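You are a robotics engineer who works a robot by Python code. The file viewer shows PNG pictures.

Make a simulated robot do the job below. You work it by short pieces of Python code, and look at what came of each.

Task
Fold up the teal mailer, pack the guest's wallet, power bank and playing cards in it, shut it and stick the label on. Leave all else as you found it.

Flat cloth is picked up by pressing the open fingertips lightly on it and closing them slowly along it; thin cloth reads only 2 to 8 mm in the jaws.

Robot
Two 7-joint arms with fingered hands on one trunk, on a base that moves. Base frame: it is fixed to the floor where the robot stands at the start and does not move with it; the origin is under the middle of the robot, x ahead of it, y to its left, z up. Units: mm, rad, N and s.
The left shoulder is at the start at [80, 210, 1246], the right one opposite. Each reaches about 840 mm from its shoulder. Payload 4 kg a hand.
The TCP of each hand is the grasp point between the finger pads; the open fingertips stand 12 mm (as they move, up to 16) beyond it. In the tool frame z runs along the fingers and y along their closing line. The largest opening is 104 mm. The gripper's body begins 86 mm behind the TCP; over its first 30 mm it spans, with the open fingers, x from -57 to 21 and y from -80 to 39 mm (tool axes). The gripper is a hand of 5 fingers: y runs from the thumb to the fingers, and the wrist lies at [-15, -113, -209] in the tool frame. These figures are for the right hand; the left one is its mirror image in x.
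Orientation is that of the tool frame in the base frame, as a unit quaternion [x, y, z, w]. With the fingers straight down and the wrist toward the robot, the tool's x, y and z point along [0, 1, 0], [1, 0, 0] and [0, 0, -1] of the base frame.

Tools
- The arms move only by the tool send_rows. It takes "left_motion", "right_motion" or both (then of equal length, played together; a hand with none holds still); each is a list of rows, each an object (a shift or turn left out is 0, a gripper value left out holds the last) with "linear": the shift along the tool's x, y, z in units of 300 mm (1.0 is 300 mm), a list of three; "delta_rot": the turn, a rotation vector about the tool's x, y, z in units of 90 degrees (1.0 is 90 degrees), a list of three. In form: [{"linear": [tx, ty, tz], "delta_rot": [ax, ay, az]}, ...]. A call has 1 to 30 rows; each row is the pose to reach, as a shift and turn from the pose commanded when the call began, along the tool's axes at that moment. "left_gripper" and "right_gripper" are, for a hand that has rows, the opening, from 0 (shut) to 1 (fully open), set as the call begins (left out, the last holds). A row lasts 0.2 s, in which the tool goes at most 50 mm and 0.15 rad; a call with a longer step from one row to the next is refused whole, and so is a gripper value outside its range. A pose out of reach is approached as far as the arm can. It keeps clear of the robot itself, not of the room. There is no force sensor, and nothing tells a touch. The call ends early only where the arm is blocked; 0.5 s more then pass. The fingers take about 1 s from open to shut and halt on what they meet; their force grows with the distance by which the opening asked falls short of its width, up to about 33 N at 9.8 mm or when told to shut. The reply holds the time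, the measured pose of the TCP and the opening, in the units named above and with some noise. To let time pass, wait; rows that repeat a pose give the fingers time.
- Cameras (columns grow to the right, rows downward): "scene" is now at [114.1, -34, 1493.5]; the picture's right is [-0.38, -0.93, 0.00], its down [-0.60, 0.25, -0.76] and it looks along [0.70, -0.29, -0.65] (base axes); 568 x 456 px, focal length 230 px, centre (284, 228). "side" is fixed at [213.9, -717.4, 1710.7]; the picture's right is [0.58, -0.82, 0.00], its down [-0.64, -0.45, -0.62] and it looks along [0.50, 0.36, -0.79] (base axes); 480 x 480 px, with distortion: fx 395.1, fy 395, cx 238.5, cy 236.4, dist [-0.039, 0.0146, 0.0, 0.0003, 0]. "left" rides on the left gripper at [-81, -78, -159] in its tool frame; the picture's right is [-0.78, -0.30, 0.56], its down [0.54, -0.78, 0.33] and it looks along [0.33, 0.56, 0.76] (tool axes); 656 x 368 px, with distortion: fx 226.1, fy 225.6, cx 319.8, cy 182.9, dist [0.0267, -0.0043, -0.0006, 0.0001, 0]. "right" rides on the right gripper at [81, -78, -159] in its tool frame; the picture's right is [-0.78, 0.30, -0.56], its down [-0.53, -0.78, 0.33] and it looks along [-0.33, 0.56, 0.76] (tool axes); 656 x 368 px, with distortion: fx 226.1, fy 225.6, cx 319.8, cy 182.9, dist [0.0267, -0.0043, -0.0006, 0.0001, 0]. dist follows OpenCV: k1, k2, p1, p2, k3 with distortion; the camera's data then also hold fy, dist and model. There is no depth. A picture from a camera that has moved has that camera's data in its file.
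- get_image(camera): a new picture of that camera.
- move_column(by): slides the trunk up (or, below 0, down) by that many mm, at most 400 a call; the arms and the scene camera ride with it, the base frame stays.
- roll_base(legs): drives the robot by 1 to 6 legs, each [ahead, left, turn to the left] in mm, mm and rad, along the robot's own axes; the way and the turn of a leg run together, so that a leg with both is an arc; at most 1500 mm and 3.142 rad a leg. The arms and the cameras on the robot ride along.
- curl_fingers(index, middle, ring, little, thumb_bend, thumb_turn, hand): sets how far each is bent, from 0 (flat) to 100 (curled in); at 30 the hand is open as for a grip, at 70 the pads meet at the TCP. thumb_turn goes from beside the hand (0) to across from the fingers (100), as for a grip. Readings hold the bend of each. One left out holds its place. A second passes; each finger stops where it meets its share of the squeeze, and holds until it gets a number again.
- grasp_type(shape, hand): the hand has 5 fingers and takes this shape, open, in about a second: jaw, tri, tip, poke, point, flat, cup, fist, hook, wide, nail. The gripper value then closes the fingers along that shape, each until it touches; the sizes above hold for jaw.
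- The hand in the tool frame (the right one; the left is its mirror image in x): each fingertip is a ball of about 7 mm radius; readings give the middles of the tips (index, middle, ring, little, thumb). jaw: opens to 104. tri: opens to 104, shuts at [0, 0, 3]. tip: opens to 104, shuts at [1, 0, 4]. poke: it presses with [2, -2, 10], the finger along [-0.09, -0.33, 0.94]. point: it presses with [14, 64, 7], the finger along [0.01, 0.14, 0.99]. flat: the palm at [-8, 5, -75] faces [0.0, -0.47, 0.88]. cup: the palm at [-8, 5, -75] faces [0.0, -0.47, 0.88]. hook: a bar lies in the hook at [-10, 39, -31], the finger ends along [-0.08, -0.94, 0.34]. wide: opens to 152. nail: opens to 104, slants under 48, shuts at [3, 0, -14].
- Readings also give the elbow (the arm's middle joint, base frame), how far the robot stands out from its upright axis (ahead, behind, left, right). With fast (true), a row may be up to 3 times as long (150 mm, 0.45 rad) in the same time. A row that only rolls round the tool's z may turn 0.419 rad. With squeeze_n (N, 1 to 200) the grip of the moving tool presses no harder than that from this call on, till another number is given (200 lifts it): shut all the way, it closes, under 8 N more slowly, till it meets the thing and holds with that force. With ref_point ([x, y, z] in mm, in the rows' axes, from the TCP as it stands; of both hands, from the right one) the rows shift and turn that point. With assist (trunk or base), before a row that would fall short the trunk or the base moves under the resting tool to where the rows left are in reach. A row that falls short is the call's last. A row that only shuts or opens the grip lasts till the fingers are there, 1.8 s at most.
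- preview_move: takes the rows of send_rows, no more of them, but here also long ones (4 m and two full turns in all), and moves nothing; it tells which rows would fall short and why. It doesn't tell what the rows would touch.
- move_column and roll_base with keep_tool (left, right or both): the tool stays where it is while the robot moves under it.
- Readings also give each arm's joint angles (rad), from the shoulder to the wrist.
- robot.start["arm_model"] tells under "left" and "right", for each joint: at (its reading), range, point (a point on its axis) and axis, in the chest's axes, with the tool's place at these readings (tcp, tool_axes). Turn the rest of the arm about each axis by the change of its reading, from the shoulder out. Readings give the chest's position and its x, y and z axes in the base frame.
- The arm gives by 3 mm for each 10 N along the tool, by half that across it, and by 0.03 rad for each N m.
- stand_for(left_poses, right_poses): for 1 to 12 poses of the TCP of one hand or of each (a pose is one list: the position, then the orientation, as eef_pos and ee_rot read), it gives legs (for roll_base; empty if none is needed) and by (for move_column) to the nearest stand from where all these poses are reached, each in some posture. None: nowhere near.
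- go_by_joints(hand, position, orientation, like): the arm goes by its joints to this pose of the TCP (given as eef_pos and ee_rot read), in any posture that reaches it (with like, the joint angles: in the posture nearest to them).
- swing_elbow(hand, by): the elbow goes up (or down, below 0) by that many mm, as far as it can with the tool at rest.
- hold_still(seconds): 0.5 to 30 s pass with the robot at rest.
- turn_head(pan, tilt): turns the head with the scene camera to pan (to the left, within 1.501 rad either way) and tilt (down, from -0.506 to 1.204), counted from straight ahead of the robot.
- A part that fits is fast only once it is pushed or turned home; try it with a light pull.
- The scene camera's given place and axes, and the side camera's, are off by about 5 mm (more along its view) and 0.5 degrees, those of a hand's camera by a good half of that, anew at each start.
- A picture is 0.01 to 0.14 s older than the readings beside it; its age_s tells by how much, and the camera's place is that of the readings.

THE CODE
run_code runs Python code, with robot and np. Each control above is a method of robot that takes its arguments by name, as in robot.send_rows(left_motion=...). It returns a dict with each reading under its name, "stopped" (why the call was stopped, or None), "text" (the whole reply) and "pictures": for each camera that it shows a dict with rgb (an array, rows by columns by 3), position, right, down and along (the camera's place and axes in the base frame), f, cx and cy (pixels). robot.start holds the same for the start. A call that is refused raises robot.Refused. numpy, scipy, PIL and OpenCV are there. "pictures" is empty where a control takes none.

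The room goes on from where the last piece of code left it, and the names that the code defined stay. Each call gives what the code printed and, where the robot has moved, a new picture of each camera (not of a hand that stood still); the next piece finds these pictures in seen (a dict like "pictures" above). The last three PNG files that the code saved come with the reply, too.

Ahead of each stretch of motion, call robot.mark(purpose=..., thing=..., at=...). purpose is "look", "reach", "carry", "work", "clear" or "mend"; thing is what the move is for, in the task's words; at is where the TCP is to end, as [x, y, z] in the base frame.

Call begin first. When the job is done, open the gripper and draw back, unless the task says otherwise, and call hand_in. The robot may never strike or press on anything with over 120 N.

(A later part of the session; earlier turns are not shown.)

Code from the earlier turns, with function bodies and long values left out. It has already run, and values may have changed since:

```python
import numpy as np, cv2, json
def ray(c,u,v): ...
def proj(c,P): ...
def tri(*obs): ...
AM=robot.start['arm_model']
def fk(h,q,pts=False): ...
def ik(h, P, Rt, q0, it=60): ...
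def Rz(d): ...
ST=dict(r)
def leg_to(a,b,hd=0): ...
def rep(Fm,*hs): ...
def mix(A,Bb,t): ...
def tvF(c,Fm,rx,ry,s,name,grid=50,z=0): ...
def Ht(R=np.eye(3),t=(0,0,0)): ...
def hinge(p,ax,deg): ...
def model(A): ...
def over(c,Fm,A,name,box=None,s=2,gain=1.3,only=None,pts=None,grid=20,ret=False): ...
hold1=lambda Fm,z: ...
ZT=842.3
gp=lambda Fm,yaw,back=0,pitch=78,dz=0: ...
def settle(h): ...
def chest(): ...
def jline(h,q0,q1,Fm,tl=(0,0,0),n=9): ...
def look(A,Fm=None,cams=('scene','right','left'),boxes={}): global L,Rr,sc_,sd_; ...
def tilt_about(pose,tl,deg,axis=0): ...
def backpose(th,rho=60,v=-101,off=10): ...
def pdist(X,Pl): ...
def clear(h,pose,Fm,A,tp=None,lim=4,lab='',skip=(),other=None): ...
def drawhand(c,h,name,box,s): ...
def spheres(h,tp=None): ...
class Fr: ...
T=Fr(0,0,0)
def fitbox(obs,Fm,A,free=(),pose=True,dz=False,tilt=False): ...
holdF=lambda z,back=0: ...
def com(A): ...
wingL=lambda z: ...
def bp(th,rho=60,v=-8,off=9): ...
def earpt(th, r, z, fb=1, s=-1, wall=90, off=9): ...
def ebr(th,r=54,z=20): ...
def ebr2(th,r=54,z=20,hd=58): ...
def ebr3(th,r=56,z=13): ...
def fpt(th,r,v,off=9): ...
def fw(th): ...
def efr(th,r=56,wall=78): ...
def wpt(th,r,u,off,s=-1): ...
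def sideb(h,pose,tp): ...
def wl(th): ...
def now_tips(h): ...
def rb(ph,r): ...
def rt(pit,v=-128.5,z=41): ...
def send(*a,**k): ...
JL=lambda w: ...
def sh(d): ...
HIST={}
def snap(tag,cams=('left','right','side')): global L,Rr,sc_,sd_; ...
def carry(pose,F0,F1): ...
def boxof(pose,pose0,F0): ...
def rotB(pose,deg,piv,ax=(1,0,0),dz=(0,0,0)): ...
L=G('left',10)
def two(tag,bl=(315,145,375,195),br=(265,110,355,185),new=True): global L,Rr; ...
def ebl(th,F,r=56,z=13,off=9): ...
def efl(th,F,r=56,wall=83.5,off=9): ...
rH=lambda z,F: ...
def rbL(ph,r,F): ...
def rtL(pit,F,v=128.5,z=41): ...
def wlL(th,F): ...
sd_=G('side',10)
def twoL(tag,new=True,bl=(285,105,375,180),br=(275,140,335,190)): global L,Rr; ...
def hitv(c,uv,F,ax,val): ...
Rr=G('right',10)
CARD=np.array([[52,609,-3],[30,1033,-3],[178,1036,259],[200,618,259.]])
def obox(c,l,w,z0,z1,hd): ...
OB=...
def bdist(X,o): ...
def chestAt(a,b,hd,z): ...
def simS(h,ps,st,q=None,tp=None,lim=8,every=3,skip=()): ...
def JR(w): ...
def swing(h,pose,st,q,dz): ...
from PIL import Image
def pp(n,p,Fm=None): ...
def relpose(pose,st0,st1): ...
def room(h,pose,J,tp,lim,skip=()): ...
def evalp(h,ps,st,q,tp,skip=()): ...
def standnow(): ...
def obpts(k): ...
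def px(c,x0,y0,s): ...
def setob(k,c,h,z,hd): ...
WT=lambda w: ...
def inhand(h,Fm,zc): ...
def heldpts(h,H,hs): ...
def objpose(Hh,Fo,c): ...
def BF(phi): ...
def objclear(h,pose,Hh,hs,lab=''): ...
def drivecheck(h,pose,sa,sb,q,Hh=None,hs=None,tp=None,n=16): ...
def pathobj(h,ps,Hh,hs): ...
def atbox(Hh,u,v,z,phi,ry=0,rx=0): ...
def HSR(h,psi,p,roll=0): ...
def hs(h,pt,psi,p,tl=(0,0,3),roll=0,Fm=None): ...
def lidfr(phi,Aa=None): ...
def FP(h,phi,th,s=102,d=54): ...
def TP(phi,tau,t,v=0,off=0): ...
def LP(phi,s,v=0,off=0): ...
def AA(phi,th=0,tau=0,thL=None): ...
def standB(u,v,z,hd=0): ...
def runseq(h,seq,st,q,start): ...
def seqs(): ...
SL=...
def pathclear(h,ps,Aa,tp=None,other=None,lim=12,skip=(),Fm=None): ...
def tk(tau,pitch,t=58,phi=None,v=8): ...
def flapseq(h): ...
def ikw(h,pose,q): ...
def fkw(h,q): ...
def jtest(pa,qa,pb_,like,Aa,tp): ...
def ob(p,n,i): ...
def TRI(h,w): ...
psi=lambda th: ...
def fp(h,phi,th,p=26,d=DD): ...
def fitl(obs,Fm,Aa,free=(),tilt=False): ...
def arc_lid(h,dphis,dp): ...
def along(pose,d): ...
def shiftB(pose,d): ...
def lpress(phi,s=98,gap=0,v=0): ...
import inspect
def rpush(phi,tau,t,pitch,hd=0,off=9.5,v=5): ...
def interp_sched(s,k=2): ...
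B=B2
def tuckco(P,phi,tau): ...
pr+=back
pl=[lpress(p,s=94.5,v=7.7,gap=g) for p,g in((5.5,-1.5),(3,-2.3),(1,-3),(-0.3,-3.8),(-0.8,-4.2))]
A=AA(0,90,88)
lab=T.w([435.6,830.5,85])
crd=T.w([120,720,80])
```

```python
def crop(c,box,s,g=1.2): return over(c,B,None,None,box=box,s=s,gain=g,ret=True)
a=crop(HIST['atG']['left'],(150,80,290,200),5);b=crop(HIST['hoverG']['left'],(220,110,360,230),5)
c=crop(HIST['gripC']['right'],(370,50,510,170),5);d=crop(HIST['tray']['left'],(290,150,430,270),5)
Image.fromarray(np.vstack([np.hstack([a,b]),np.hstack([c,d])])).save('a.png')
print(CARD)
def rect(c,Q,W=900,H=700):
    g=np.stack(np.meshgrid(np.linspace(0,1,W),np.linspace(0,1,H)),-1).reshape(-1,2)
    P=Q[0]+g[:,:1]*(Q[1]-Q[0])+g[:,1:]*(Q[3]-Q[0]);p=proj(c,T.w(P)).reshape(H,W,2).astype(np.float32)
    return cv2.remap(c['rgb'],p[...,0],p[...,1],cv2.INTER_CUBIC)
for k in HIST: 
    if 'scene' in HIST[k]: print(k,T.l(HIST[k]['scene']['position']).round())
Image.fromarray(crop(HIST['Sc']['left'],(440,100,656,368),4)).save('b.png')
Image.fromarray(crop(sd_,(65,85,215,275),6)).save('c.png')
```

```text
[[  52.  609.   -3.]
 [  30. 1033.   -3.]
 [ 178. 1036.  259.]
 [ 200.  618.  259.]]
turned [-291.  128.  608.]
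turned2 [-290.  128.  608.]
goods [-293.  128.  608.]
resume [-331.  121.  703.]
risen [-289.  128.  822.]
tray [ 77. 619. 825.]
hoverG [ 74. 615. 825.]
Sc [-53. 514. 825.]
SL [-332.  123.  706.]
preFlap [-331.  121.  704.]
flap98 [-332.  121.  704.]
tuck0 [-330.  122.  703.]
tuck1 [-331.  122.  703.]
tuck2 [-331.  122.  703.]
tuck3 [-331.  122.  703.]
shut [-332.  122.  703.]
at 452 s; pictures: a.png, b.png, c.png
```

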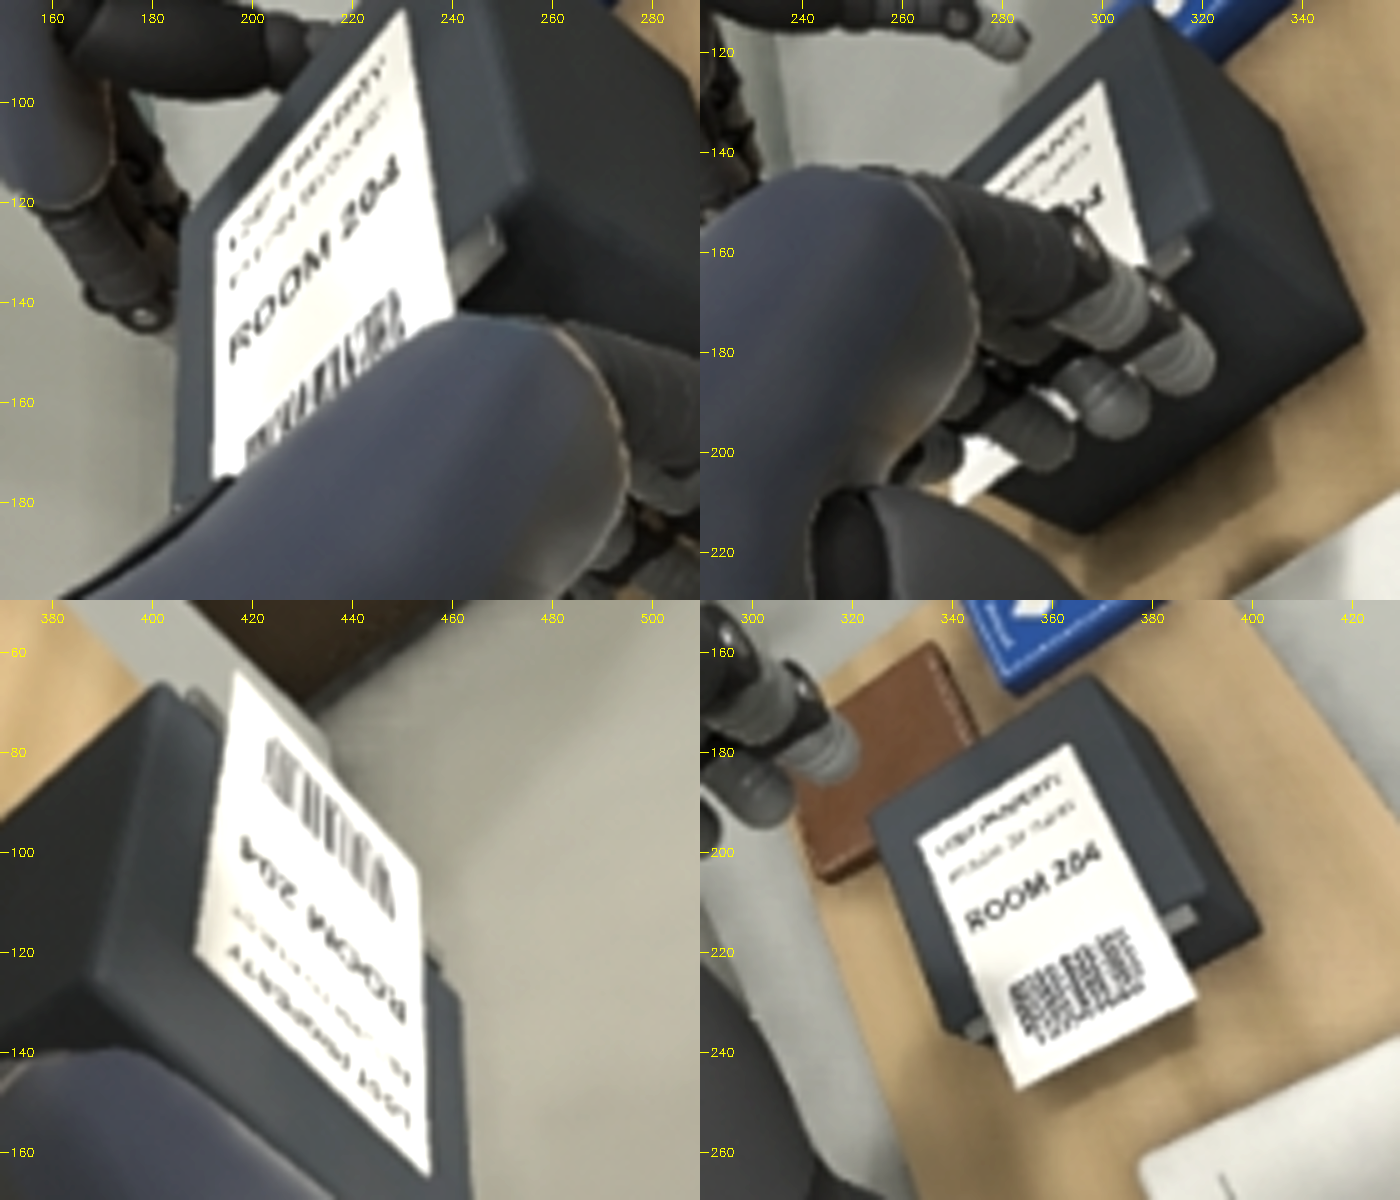

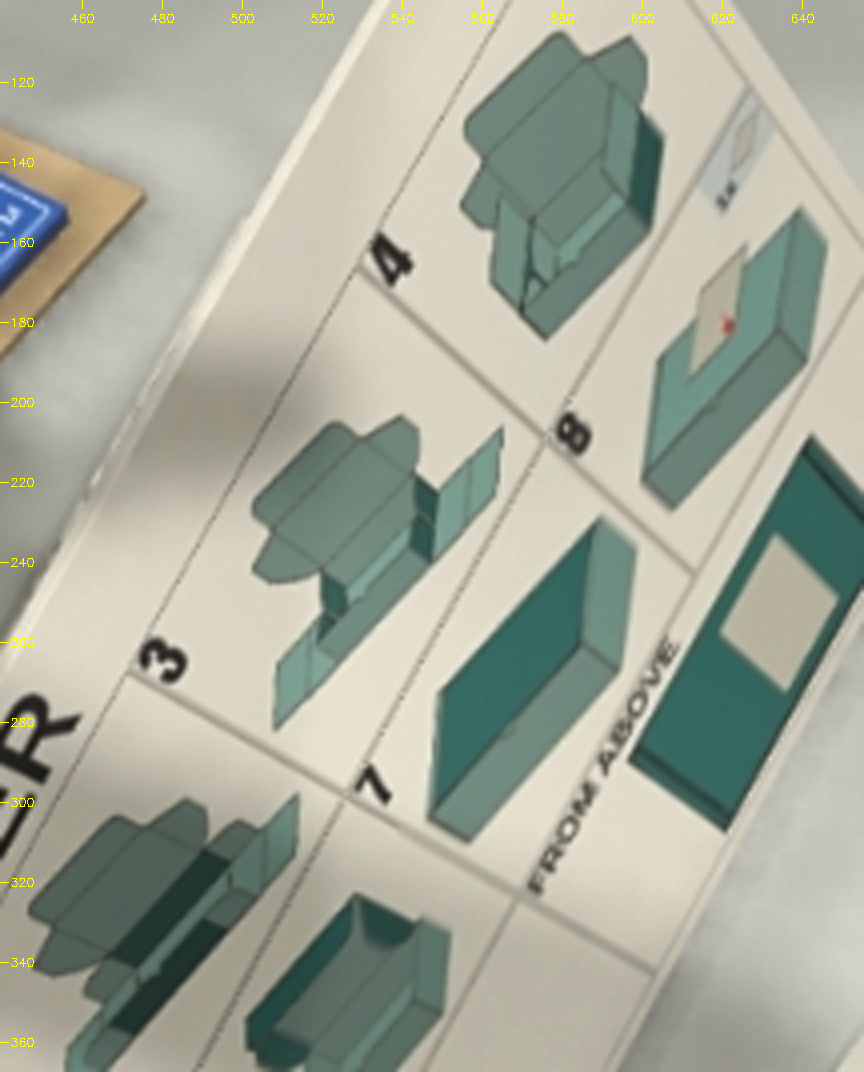

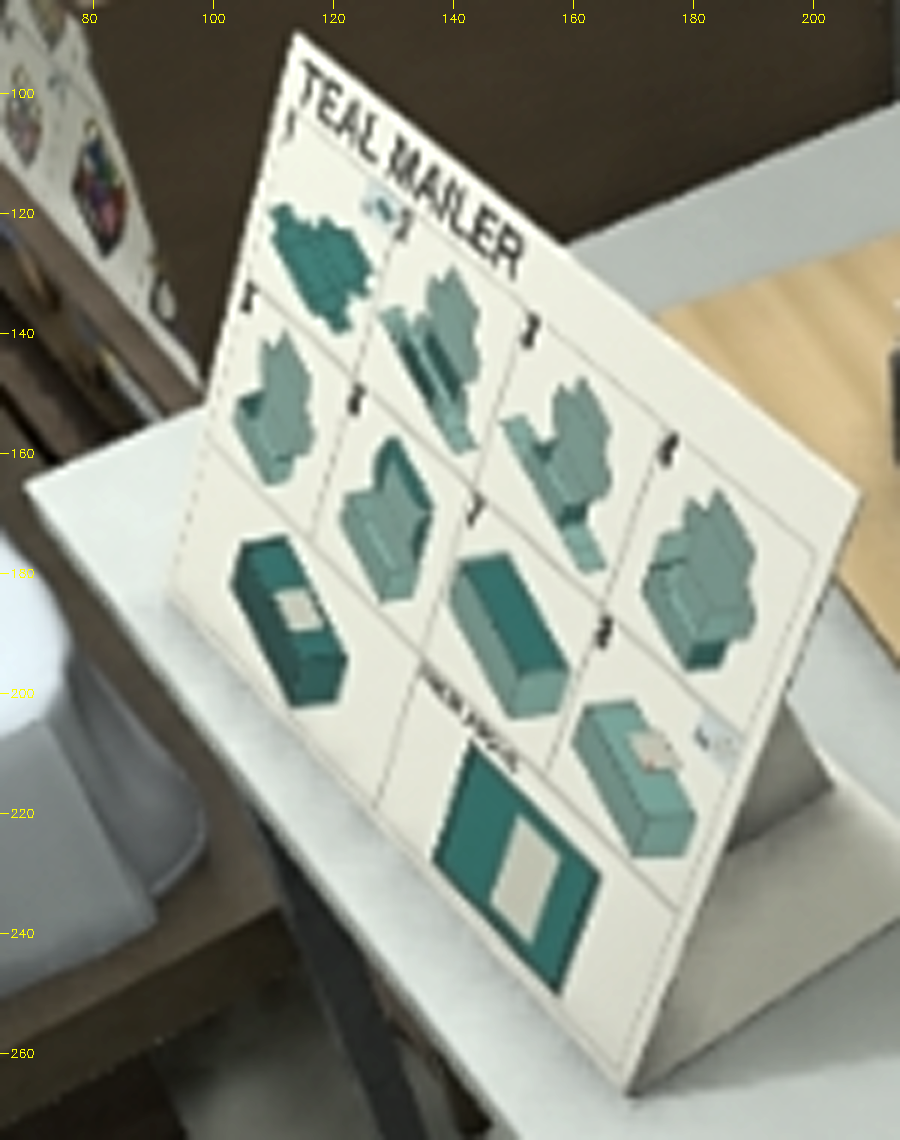

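```python
ps_=px(sd_,65,85,6)
n_=np.cross(CARD[1]-CARD[0],CARD[3]-CARD[0]);n_/=np.linalg.norm(n_)
def oncard(p):
    c0,r0_=ray(*p);c0=T.l(c0);r0_=T.R.T@r0_;t=((CARD[0]-c0)@n_)/(r0_@n_);X=c0+t*r0_
    ex=(CARD[0]-CARD[1]);ex/=np.linalg.norm(ex);ey=np.cross(n_,ex);ey*=np.sign(ey[2]);return np.array([(X-CARD[0])@ex,(X-CARD[0])@ey])
bx=np.array([oncard(ps_(*p)) for p in((472,742),(603,875),(558,995),(433,862))]);lb=np.array([oncard(ps_(*p)) for p in((518,812),(561,857),(531,944),(490,899))])
Hm=cv2.getPerspectiveTransform(bx.astype(np.float32),np.float32([[78,120],[78,-120],[-78,-120],[-78,120]]))
o=cv2.perspectiveTransform(lb[None].astype(np.float32),Hm)[0];print(bx.round(),o.round(),o.mean(0))
pl_=px(HIST['Sc']['left'],440,100,4)
b3=np.array([oncard(pl_(*p)) for p in((627,757),(811,434),(726,831))]);lb=np.array([oncard(pl_(*p)) for p in((720,632),(779,533),(838,598),(786,692))])
Am=cv2.getAffineTransform(b3.astype(np.float32),np.float32([[78,120],[78,-120],[-78,120]]));o=lb@Am[:,:2].T+Am[:,2];print(b3.round(),o.round(),o.mean(0))
# averaged side pictures, rectified
ims=[rect(HIST[k]['side'],CARD[[2,3,0,1]],1050,750).astype(float) for k in('tuck0','tuck1','tuck2','tuck3','shut')]
Image.fromarray(np.mean(ims,0).astype(np.uint8)).save('a.png')
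Image.fromarray(rect(HIST['Sc']['left'],CARD[[2,3,0,1]],1050,750)).save('b.png')
```

```text
[[-165.   76.]
 [ -61.   76.]
 [ -62.    7.]
 [-166.    6.]] [[ 56.  23.]
 [ 55. -57.]
 [-56. -59.]
 [-55.  20.]] [  0.1 -18.3]
[[-157.   60.]
 [ -47.   59.]
 [-157.  -14.]] [[ 55.  17.]
 [ 52. -59.]
 [-55. -58.]
 [-56.  17.]] [ -0.9 -20.5]
at 452 s; pictures: a.png, b.png
```

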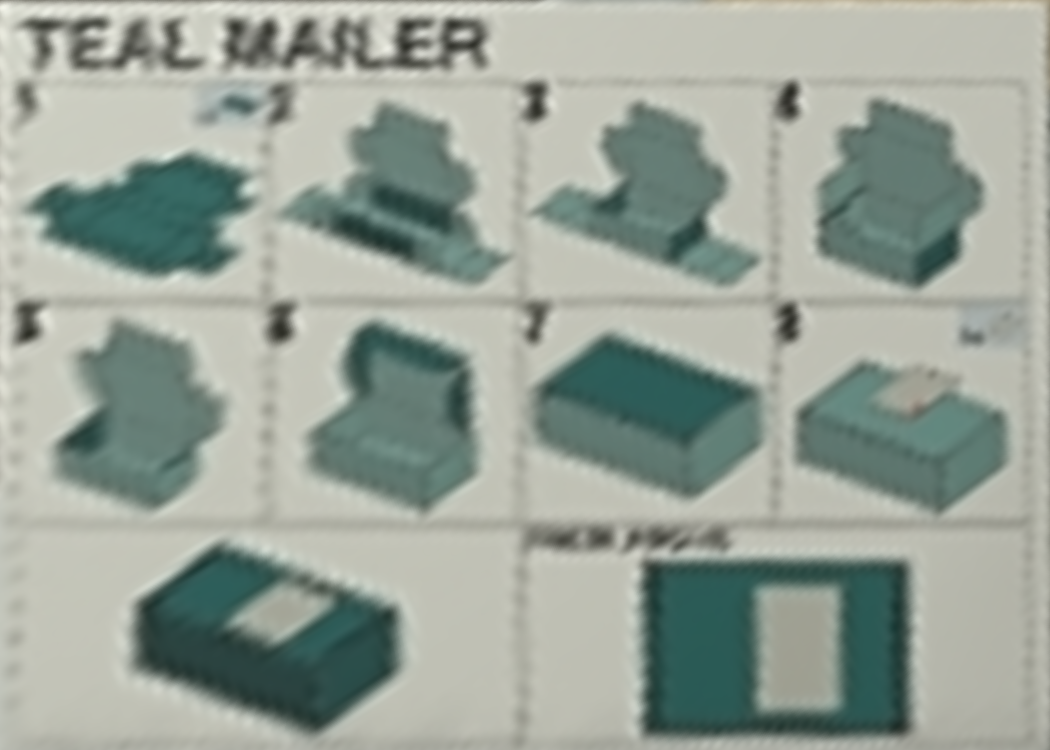

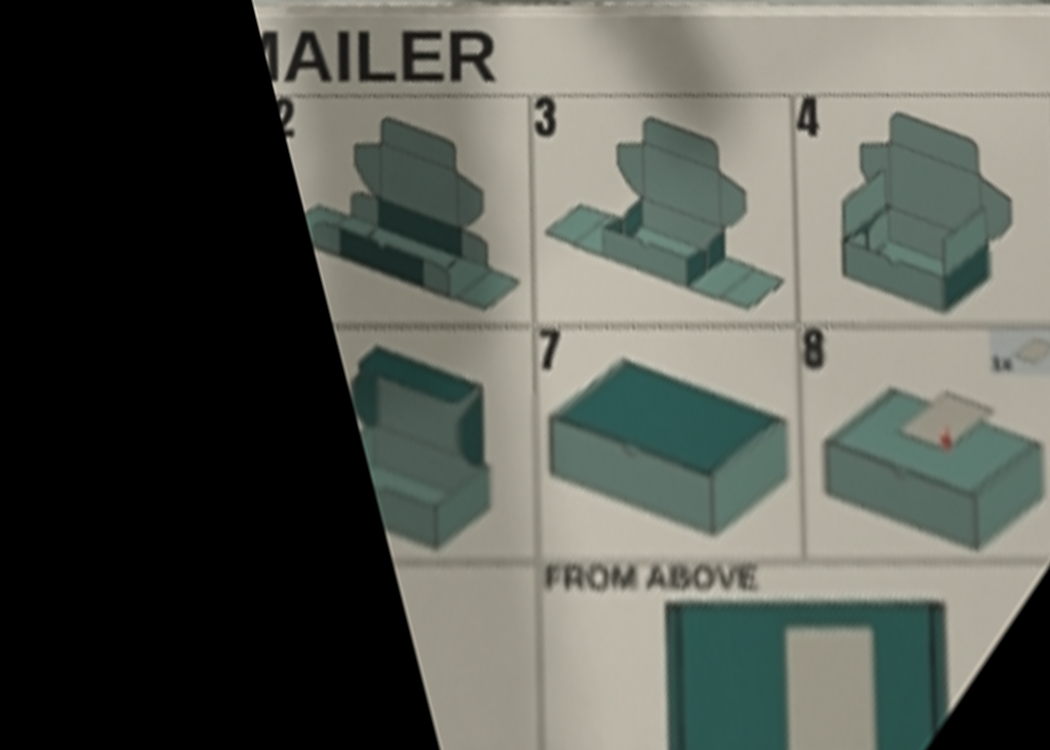

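```python
for k,v in OB.items(): print(k,v)
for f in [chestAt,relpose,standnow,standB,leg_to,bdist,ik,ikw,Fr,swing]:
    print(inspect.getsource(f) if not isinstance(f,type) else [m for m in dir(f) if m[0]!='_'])
print(standnow(),SL,AM['left']['range'])
print({k:v for k,v in ST.items() if 'stand' in k or 'out' in k or 'chest' in k})
print(ST['text'][-900:])
```

```text
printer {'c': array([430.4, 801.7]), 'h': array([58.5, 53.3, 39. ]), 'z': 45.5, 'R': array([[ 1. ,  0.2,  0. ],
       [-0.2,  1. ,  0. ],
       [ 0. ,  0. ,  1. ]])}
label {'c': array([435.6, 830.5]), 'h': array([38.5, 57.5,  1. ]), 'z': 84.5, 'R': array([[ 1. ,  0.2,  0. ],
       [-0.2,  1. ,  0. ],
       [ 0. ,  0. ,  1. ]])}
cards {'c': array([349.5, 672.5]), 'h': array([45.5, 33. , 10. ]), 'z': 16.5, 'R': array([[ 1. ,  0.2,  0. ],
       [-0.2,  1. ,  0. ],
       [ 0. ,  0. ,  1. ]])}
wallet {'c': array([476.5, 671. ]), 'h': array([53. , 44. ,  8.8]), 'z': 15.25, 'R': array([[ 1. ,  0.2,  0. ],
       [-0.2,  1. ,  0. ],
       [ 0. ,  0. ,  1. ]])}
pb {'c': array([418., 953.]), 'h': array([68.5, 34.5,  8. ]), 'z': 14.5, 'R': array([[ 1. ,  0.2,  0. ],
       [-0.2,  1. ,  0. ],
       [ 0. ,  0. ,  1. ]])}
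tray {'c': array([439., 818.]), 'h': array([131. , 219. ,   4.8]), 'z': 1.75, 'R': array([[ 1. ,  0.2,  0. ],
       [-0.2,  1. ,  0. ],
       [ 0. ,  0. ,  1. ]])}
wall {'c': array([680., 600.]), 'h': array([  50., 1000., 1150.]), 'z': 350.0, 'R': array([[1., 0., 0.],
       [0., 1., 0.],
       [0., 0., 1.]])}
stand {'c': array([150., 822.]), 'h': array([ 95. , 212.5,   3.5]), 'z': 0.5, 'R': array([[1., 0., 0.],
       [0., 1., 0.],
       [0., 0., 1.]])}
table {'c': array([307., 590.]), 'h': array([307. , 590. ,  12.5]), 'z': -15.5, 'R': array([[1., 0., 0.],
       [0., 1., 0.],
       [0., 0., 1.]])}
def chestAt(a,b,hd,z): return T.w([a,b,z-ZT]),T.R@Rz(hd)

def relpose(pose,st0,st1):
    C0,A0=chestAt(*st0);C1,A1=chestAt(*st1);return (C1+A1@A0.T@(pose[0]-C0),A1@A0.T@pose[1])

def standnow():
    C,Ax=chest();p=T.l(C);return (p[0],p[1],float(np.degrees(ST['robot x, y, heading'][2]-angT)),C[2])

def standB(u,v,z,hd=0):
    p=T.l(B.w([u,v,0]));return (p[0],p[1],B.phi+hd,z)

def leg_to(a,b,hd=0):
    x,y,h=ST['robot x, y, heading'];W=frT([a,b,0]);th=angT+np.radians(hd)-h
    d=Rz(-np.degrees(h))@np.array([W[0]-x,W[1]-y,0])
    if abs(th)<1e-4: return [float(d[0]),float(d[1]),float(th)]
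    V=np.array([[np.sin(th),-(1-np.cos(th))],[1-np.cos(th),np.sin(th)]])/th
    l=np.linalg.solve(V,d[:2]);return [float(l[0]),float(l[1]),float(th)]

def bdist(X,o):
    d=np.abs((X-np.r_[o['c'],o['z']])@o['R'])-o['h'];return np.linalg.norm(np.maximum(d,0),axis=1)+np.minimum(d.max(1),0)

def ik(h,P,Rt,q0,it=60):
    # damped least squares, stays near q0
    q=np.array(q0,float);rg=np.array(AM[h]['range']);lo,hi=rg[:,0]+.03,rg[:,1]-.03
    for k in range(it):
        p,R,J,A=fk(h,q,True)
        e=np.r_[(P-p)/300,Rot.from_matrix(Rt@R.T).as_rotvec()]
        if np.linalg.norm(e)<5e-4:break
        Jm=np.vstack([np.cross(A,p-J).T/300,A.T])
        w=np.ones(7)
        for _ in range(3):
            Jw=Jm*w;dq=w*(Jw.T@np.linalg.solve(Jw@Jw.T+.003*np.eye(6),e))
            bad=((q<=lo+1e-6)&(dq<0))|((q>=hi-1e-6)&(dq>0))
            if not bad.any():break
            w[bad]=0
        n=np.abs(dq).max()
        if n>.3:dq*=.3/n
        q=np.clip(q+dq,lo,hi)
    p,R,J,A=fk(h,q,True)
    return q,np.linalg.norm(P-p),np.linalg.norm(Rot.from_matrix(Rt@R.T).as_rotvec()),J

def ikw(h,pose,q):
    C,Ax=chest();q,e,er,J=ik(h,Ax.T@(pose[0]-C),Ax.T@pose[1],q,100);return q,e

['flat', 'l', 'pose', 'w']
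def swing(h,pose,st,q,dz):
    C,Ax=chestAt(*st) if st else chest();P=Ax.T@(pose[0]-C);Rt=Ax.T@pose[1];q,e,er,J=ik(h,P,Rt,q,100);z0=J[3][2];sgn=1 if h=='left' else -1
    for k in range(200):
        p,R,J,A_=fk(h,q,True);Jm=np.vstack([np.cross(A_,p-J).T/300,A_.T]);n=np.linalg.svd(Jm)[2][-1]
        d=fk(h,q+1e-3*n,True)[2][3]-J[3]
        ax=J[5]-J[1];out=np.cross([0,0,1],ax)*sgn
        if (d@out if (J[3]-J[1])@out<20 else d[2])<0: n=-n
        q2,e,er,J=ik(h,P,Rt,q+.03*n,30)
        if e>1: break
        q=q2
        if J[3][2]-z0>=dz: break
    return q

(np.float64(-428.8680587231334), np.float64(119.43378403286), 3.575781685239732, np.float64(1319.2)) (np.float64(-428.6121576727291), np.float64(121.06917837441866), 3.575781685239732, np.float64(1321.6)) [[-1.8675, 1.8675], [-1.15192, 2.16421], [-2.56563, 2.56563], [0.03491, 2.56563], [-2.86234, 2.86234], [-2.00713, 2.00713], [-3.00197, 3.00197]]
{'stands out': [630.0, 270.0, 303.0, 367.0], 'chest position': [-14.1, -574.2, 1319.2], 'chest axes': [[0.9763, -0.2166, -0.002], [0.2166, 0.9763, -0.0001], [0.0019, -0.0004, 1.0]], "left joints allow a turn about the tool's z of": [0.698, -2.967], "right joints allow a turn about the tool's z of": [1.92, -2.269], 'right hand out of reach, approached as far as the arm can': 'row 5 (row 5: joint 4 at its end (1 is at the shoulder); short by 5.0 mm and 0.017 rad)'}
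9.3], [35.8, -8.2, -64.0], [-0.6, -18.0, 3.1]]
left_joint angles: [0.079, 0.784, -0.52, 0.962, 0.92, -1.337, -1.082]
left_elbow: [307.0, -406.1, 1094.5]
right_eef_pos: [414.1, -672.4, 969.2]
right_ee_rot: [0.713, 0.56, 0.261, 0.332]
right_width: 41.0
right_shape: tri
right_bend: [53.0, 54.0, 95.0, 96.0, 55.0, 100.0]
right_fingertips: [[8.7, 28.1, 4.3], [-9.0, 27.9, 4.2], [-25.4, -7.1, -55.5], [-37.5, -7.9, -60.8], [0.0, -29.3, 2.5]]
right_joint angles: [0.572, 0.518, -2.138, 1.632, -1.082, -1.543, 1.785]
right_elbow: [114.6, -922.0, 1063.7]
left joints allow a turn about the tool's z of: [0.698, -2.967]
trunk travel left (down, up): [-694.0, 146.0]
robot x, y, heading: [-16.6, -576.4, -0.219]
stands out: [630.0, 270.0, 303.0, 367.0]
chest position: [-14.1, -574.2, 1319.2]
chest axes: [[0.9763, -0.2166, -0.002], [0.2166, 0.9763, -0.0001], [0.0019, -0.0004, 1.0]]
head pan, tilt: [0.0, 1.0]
at 452 s; pictures: none, as the robot has not moved
```

```python
for k,n in(('tray','a.png'),('Sc','b.png')):
    Image.fromarray(crop(HIST[k]['scene'],(0,0,568,456),2)).save(n)
Image.fromarray(crop(HIST['tray']['left'],(0,0,656,368),2)).save('c.png')
```

```text
at 452 s; pictures: a.png, b.png, c.png
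```

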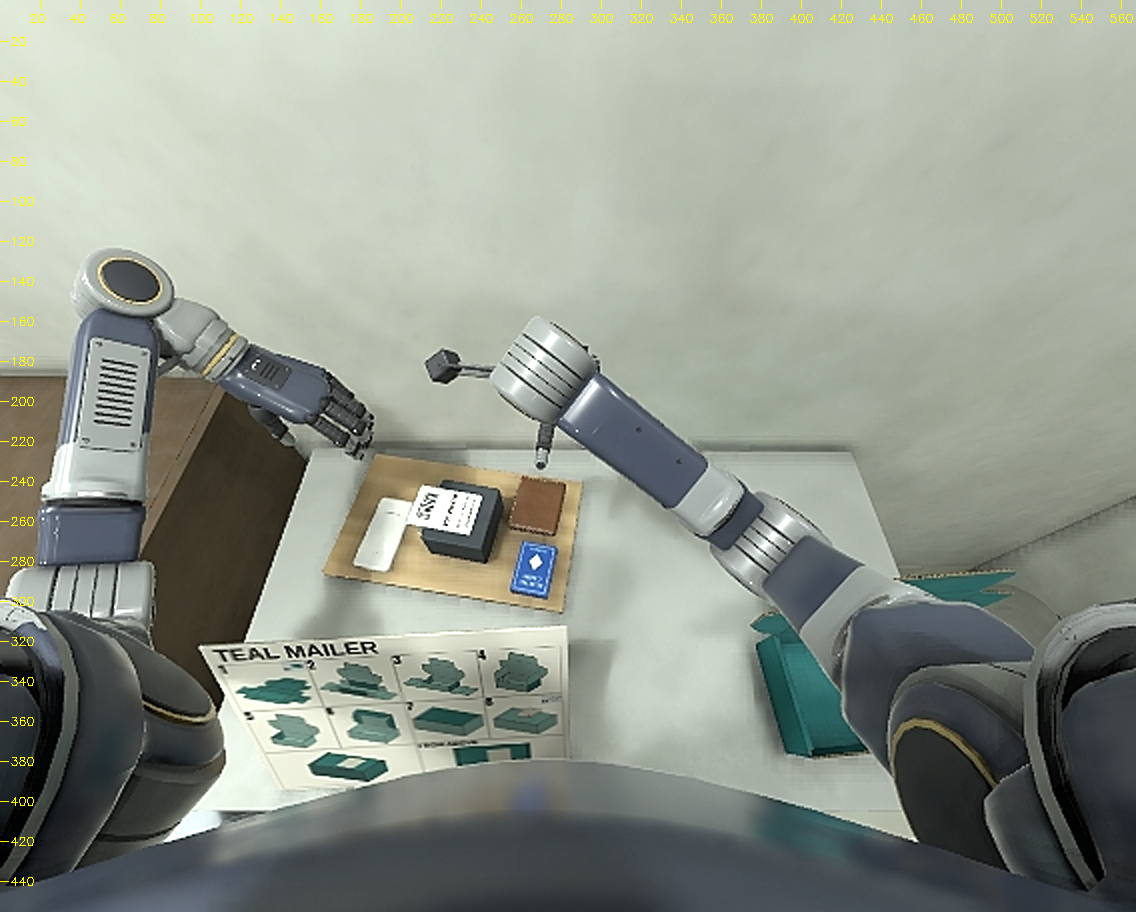

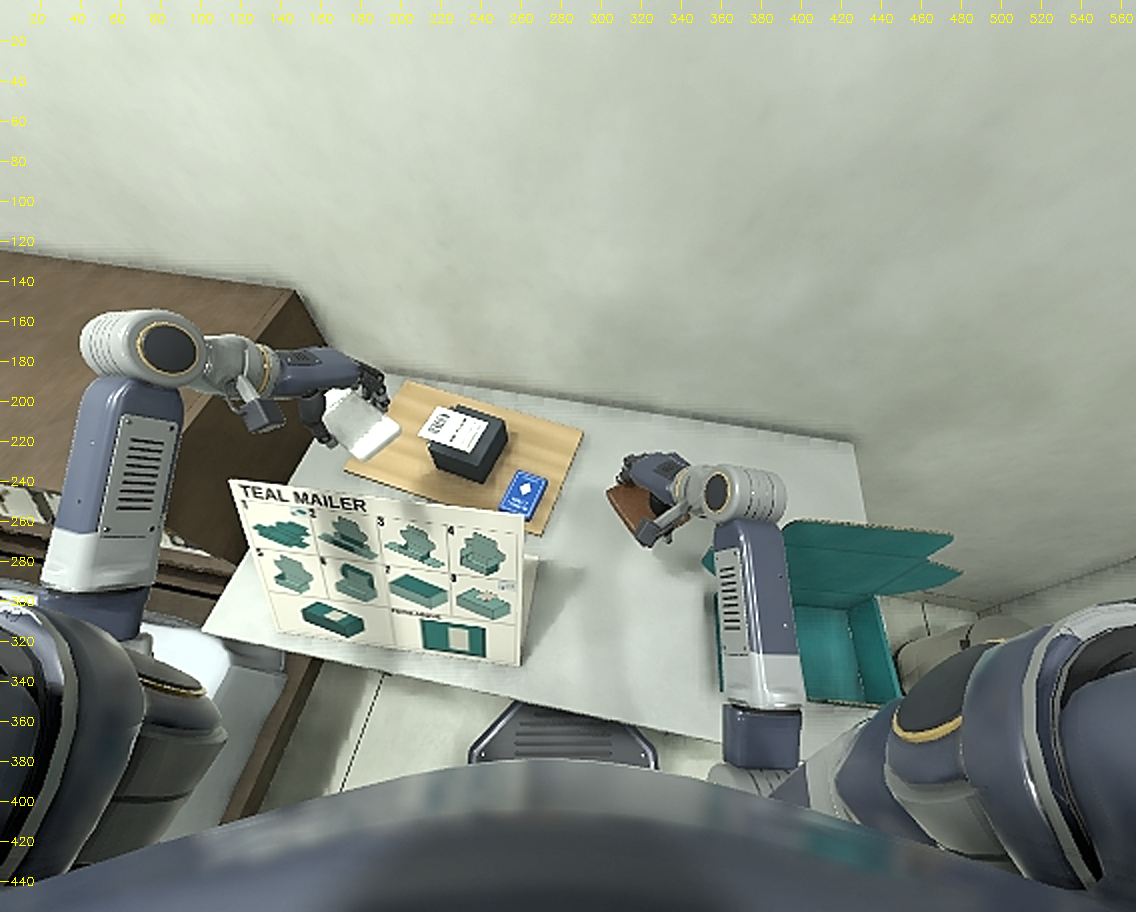

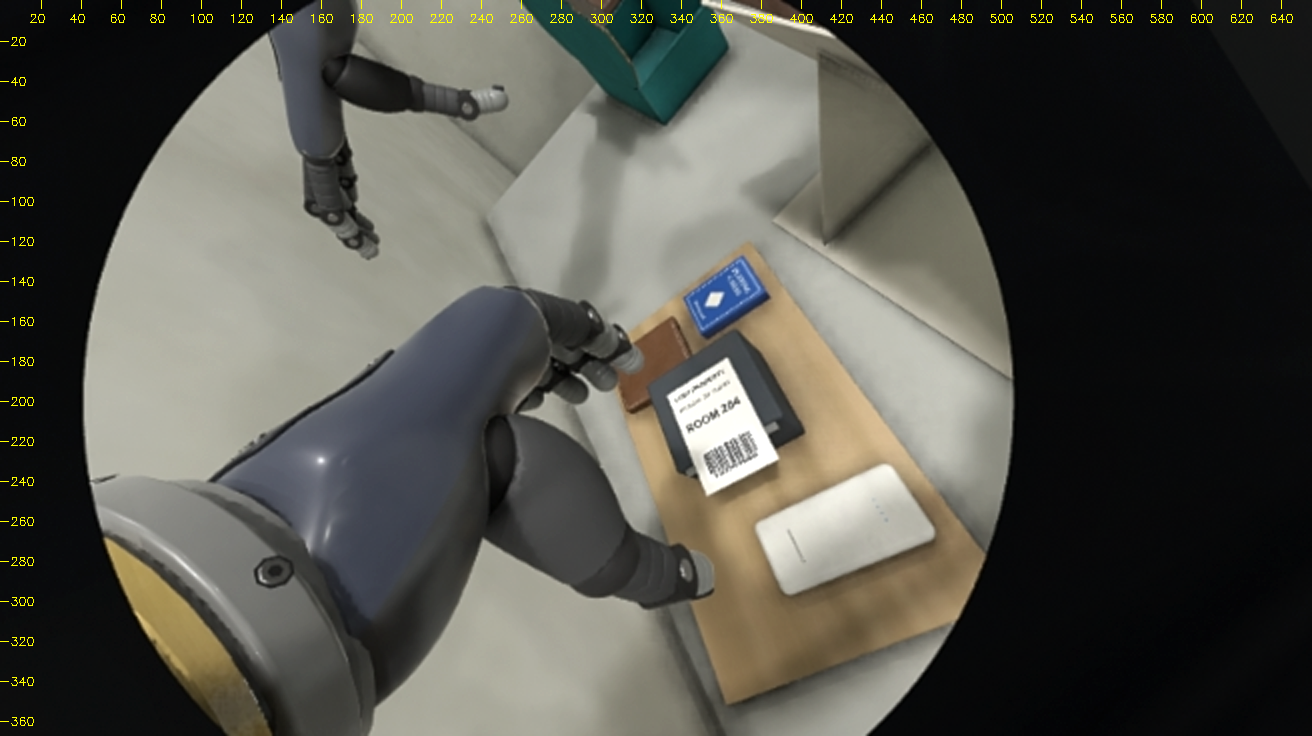

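```python
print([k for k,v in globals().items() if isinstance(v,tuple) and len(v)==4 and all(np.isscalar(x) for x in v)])
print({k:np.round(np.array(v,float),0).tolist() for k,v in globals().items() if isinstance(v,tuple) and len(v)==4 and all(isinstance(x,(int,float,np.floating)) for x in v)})
print(ZT,[ (k,list(d)) for k,d in HIST.items() if k in('risen','tray','hoverG','atG','gripG','liftG','trav2','Sc')])
a=crop(HIST['atG']['side'],(0,0,480,480),2) if 'side' in HIST['atG'] else None
b=crop(HIST['Sc']['side'],(0,0,480,480),2)
if a is not None: Image.fromarray(a).save('a.png')
Image.fromarray(b).save('b.png')
Image.fromarray(crop(sd_,(0,0,480,480),2)).save('c.png')
print(fk('left',np.zeros(7),True)[2].round())
```

```text
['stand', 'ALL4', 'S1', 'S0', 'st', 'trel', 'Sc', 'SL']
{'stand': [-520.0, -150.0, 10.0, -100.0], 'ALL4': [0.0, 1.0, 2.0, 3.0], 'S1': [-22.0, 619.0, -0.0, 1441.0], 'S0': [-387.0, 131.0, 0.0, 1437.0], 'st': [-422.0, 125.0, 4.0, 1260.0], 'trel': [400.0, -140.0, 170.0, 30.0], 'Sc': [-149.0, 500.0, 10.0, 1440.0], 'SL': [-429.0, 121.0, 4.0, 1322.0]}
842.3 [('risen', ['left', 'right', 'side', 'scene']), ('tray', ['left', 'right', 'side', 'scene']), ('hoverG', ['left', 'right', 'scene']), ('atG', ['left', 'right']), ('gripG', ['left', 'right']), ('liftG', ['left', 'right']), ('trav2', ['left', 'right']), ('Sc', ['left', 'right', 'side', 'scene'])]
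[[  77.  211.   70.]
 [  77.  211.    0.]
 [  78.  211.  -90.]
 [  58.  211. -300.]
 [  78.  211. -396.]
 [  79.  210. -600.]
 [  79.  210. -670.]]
at 452 s; pictures: b.png, c.png
```

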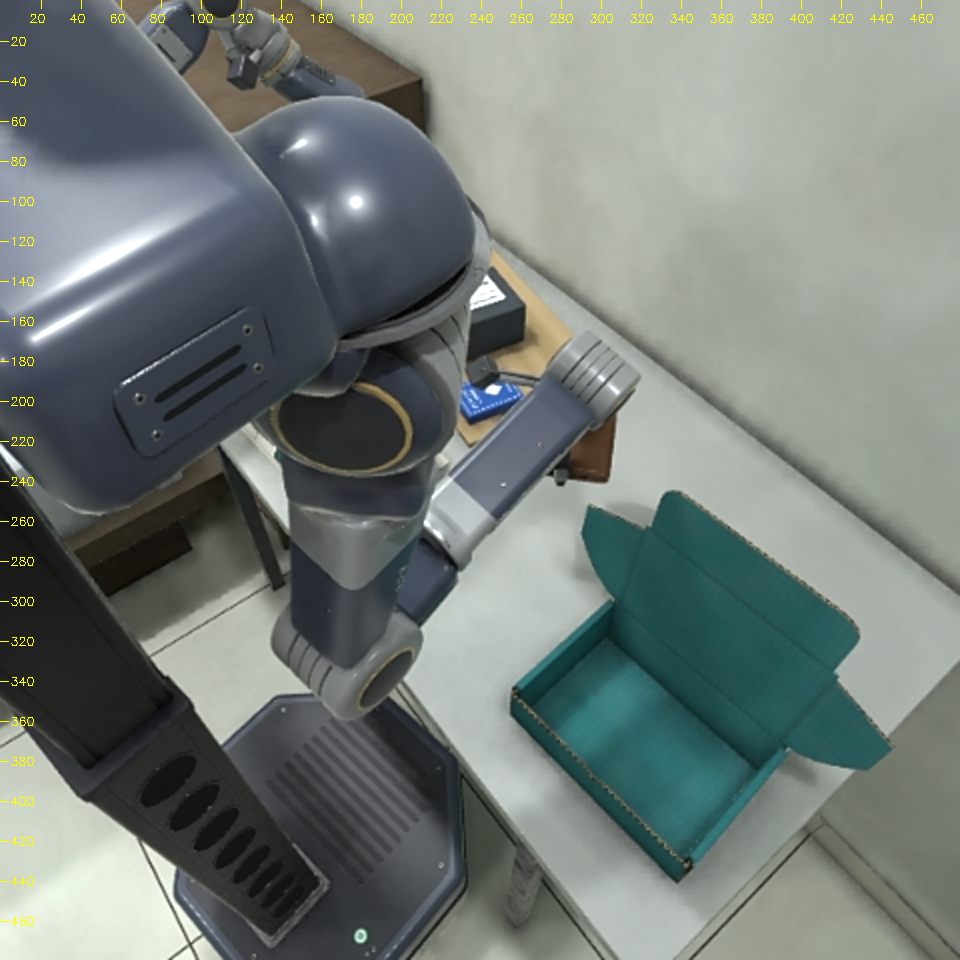

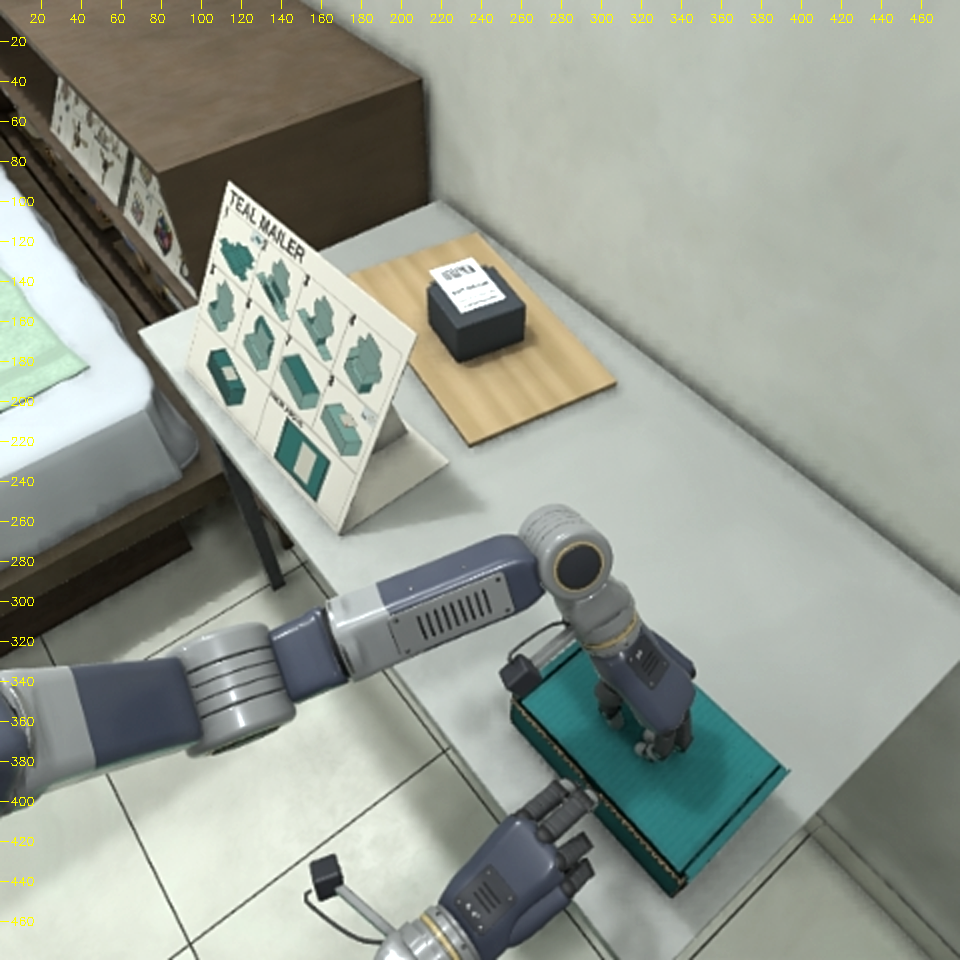

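```python
def onz(p,z):
    c0,r_=ray(*p);c0=T.l(c0);r_=T.R.T@r_;return c0+(z-c0[2])/r_[2]*r_
s2=px(sd_,0,0,2);sa=px(HIST['Sc']['scene'],0,0,2);sb=px(HIST['tray']['scene'],0,0,2)
X=tri(s2(425,78),sa(295,290),sb(227,378));print(X)
X=T.l(X[0] if isinstance(X,tuple) else X);print('headboard corner',X)
print('near top corner',onz(s2(160,172),X[2]))
print('leg foot',onz(s2(279,588),-ZT),'bed foot',onz(s2(190,549),-ZT),onz(s2(95,598),-ZT))
for z in(-500,-450,-400,-350): print(z,onz(s2(0,600),z).round(),onz(s2(218,478),z).round(),onz(sa(315,662),z).round(),onz(sa(240,820),z).round())
s3=px(HIST['Sc']['side'],0,0,2)
for p in((275,695),(420,715),(462,780),(465,885),(420,950),(178,875)):
    w=onz(s3(*p),-ZT+190);print('base',(Rz(-10)@(w-[-149,500,0])).round())
```

```text
(array([1319.1,  186.3, 1041.2]), [2.6, 2.5, 4.1])
headboard corner [ 640.7 1220.2  198.9]
near top corner [ 139.6 1226.3  198.9]
leg foot [  59.7 1113.5 -842.3] bed foot [ -63.9 1355.  -842.3] [-313.2 1368.4 -842.3]
-500 [-436. 1215. -500.] [  46. 1225. -500.] [  22. 1202. -500.] [-316. 1213. -500.]
-450 [-426. 1173. -450.] [  38. 1182. -450.] [  19. 1176. -450.] [-306. 1187. -450.]
-400 [-416. 1130. -400.] [  30. 1139. -400.] [  16. 1150. -400.] [-296. 1160. -400.]
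-350 [-407. 1087. -350.] [  22. 1095. -350.] [  13. 1124. -350.] [-286. 1134. -350.]
base [ 102.  270. -652.]
base [ 267.   24. -652.]
base [ 229. -122. -652.]
base [  99. -248. -652.]
base [ -25. -259. -652.]
base [-228.  138. -652.]
at 452 s; pictures: none, as the robot has not moved
```

```python
for k in('cards','wallet','pb'): OB.pop(k,None)
OB['headboard']=dict(c=np.array([390.,1720]),h=np.array([252,500,520.]),z=-320.,R=np.eye(3))
LB=Fr(435.6,830.5,-101.2)   # u of this frame points from the barcode end to the text end
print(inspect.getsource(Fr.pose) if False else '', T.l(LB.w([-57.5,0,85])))
def lpick(du=0,dz=0,p=60,dv=0,yaw=0): return LB.pose([-57.5+13+du,dv,84.5+dz],yaw,p,tl=(0,0,3))
q0=np.array(ST['left_joint angles'])
res=[]
for p in(50,60):
  for a in(-20,-70):
    for b in(690,740,780):
      for hd in(-10,0,12):
        for z in(1330,1380,1440):
            st=(a,b,hd,z)
            ps=[lpick(-45,130,p),lpick(-40,10,p),lpick(0,0,p),lpick(-5,60,p)]
            em,mm,w,qs=evalp('left',ps,st,np.array([.0,.9,-.4,.9,.9,-1.5,-1.0]),TRI('left',30),skip=('label','printer','box'))
            res.append((round(em,1),round(mm,2),p,st,w,qs[2].round(2).tolist()))
res=[r for r in res if r[0]<2]
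res.sort(key=lambda r:(len(r[4]),-r[1]))
for r in res[:25]: print(r)
print(len(res))
```

```text
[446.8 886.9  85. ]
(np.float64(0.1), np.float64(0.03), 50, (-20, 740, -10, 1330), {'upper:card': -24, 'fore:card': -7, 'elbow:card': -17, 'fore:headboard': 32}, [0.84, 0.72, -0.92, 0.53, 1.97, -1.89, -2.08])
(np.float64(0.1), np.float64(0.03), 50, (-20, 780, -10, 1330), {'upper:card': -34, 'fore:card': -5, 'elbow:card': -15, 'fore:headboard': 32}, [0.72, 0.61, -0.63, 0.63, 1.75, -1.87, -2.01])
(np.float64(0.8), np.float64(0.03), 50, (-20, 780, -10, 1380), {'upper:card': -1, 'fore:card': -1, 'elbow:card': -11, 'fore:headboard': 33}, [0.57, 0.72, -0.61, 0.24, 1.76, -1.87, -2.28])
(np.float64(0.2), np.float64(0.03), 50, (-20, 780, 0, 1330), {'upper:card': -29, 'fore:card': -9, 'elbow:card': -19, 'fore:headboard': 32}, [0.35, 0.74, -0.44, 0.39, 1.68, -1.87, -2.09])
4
at 452 s; pictures: none, as the robot has not moved
```

```python
def PU(Fm,p,yaw=0,dl=0,tl=(0,0,3),roll=0):
    z=np.array([np.cos(np.radians(dl)),0,-np.sin(np.radians(dl))]);y=np.array([-np.sin(np.radians(dl)),0,-np.cos(np.radians(dl))]);x=np.cross(y,z)
    R=Fm.R@Rz(yaw)@np.c_[x,y,z]@Rz(roll);return (Fm.w(p)-R@np.array(tl,float),R)
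def lpick(du=0,dz=0,dl=0,dv=0,yaw=0): return PU(LB,[-57.5+13+du,dv,84.5+dz],yaw,dl)
def allq(h,pose,st,n=24,seed=0):
    C,Ax=chestAt(*st) if st else chest();rg=np.array(AM[h]['range']);rs=np.random.RandomState(seed);out=[]
    for i in range(n):
        q,e,er,J=ik(h,Ax.T@(pose[0]-C),Ax.T@pose[1],rg[:,0]+(rg[:,1]-rg[:,0])*(.15+.7*rs.rand(7)),80)
        if e<1 and er<.01: out.append((q,T.l(J@Ax.T+C)))
    return out
res=[]
for dl in(0,12):
  for a in(-20,):
    for b in(690,770):
      for hd in(-10,5):
        for z in(1380,1440):
            st=(a,b,hd,z);ps=lpick(0,0,dl)
            for q,W in allq('left',ps,st,10):
                o=room('left',ps,W,TRI('left',30),12,('label','printer','box'));rg=np.array(AM['left']['range'])
                res.append((min(list(o.values())+[99]),round(float(np.min(np.minimum(q-rg[:,0],rg[:,1]-q))),2),dl,st,o,q.round(2).tolist(),W[3].round().tolist()))
res.sort(key=lambda r:(-r[0],-r[1]))
for r in res[:30]: print(r)
print(len(res))
```

```text
(99, 0.72, 12, (-20, 770, -10, 1380), {}, [1.13, 0.94, -1.84, 1.13, -1.28, 1.11, -1.76], [219.0, 1176.0, 365.0])
(99, 0.72, 12, (-20, 770, 5, 1380), {}, [0.6, 1.02, -1.84, 0.88, -1.05, 1.08, -1.83], [226.0, 1166.0, 386.0])
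(99, 0.71, 12, (-20, 770, -10, 1440), {}, [1.02, 0.86, -1.86, 0.89, -1.2, 1.05, -1.94], [232.0, 1149.0, 406.0])
(99, 0.68, 0, (-20, 770, -10, 1380), {}, [1.1, 0.77, -1.58, 0.9, -1.29, 1.33, -1.98], [203.0, 1142.0, 322.0])
(99, 0.68, 12, (-20, 690, 5, 1380), {}, [0.69, 1.06, -1.89, 0.76, -0.96, 1.2, -2.02], [214.0, 1107.0, 398.0])
(99, 0.66, 12, (-20, 690, -10, 1380), {}, [1.21, 1.01, -1.88, 1.0, -1.16, 1.21, -1.96], [208.0, 1115.0, 384.0])
(99, 0.65, 0, (-20, 690, -10, 1380), {}, [1.11, 0.96, -1.89, 0.73, -0.89, 1.36, -2.21], [226.0, 1097.0, 372.0])
(99, 0.65, 12, (-20, 690, -10, 1440), {}, [1.08, 0.93, -1.92, 0.74, -1.05, 1.16, -2.14], [229.0, 1088.0, 423.0])
(99, 0.62, 12, (-20, 690, 5, 1380), {}, [0.68, 1.09, -1.95, 0.76, -0.89, 1.18, -2.03], [219.0, 1107.0, 405.0])
(99, 0.61, 0, (-20, 690, -10, 1380), {}, [1.1, 0.99, -1.96, 0.73, -0.8, 1.33, -2.23], [232.0, 1099.0, 380.0])
(99, 0.59, 0, (-20, 770, -10, 1380), {}, [1.04, 0.97, -1.98, 0.9, -0.82, 1.15, -2.08], [242.0, 1168.0, 374.0])
(99, 0.59, 0, (-20, 770, 5, 1380), {}, [0.51, 0.99, -1.93, 0.63, -0.65, 1.21, -2.14], [240.0, 1146.0, 381.0])
(99, 0.59, 0, (-20, 770, 5, 1380), {}, [0.54, 0.87, -1.57, 0.63, -1.06, 1.3, -2.05], [214.0, 1138.0, 345.0])
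(99, 0.59, 0, (-20, 770, 5, 1380), {}, [0.53, 0.95, -1.79, 0.63, -0.81, 1.24, -2.1], [229.0, 1145.0, 367.0])
(99, 0.59, 0, (-20, 770, 5, 1380), {}, [0.51, 1.0, -1.94, 0.63, -0.64, 1.21, -2.14], [241.0, 1146.0, 382.0])
(99, 0.59, 12, (-20, 770, 5, 1380), {}, [0.58, 1.09, -1.97, 0.88, -0.88, 1.02, -1.88], [240.0, 1167.0, 405.0])
(99, 0.57, 0, (-20, 770, -10, 1380), {}, [1.04, 0.98, -2.0, 0.9, -0.79, 1.14, -2.09], [244.0, 1169.0, 377.0])
(99, 0.57, 12, (-20, 770, 5, 1380), {}, [0.57, 1.1, -2.0, 0.88, -0.85, 1.01, -1.89], [242.0, 1167.0, 409.0])
(99, 0.57, 12, (-20, 770, 5, 1440), {}, [0.46, 0.92, -1.84, 0.6, -0.95, 1.07, -2.03], [236.0, 1129.0, 421.0])
(99, 0.57, 12, (-20, 770, 5, 1440), {}, [0.45, 0.94, -1.89, 0.6, -0.88, 1.06, -2.04], [241.0, 1129.0, 426.0])
(99, 0.55, 0, (-20, 770, -10, 1380), {}, [1.03, 0.99, -2.02, 0.9, -0.77, 1.13, -2.1], [247.0, 1169.0, 380.0])
(99, 0.55, 0, (-20, 770, -10, 1440), {}, [0.91, 0.74, -1.6, 0.58, -1.13, 1.28, -2.2], [231.0, 1115.0, 377.0])
(99, 0.55, 0, (-20, 770, -10, 1440), {}, [0.89, 0.83, -1.89, 0.58, -0.81, 1.21, -2.26], [252.0, 1126.0, 401.0])
(99, 0.53, 0, (-20, 770, -10, 1440), {}, [0.86, 0.88, -2.04, 0.58, -0.62, 1.17, -2.3], [265.0, 1128.0, 413.0])
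(99, 0.52, 0, (-20, 770, -10, 1440), {}, [0.86, 0.88, -2.04, 0.58, -0.62, 1.17, -2.3], [266.0, 1128.0, 414.0])
(99, 0.51, 12, (-20, 770, 5, 1440), {}, [0.43, 0.99, -2.05, 0.6, -0.68, 1.02, -2.09], [253.0, 1128.0, 441.0])
(99, 0.5, 12, (-20, 690, -10, 1440), {}, [1.05, 0.98, -2.06, 0.74, -0.88, 1.11, -2.18], [243.0, 1091.0, 440.0])
(99, 0.5, 12, (-20, 770, -10, 1380), {}, [1.06, 1.09, -2.07, 1.13, -0.97, 0.96, -1.84], [251.0, 1185.0, 409.0])
(99, 0.48, 0, (-20, 690, -10, 1380), {}, [1.07, 1.04, -2.09, 0.73, -0.65, 1.3, -2.27], [244.0, 1101.0, 395.0])
(99, 0.48, 0, (-20, 690, -10, 1380), {}, [1.07, 1.04, -2.08, 0.73, -0.66, 1.3, -2.27], [244.0, 1101.0, 395.0])
110
at 452 s; pictures: none, as the robot has not moved
```

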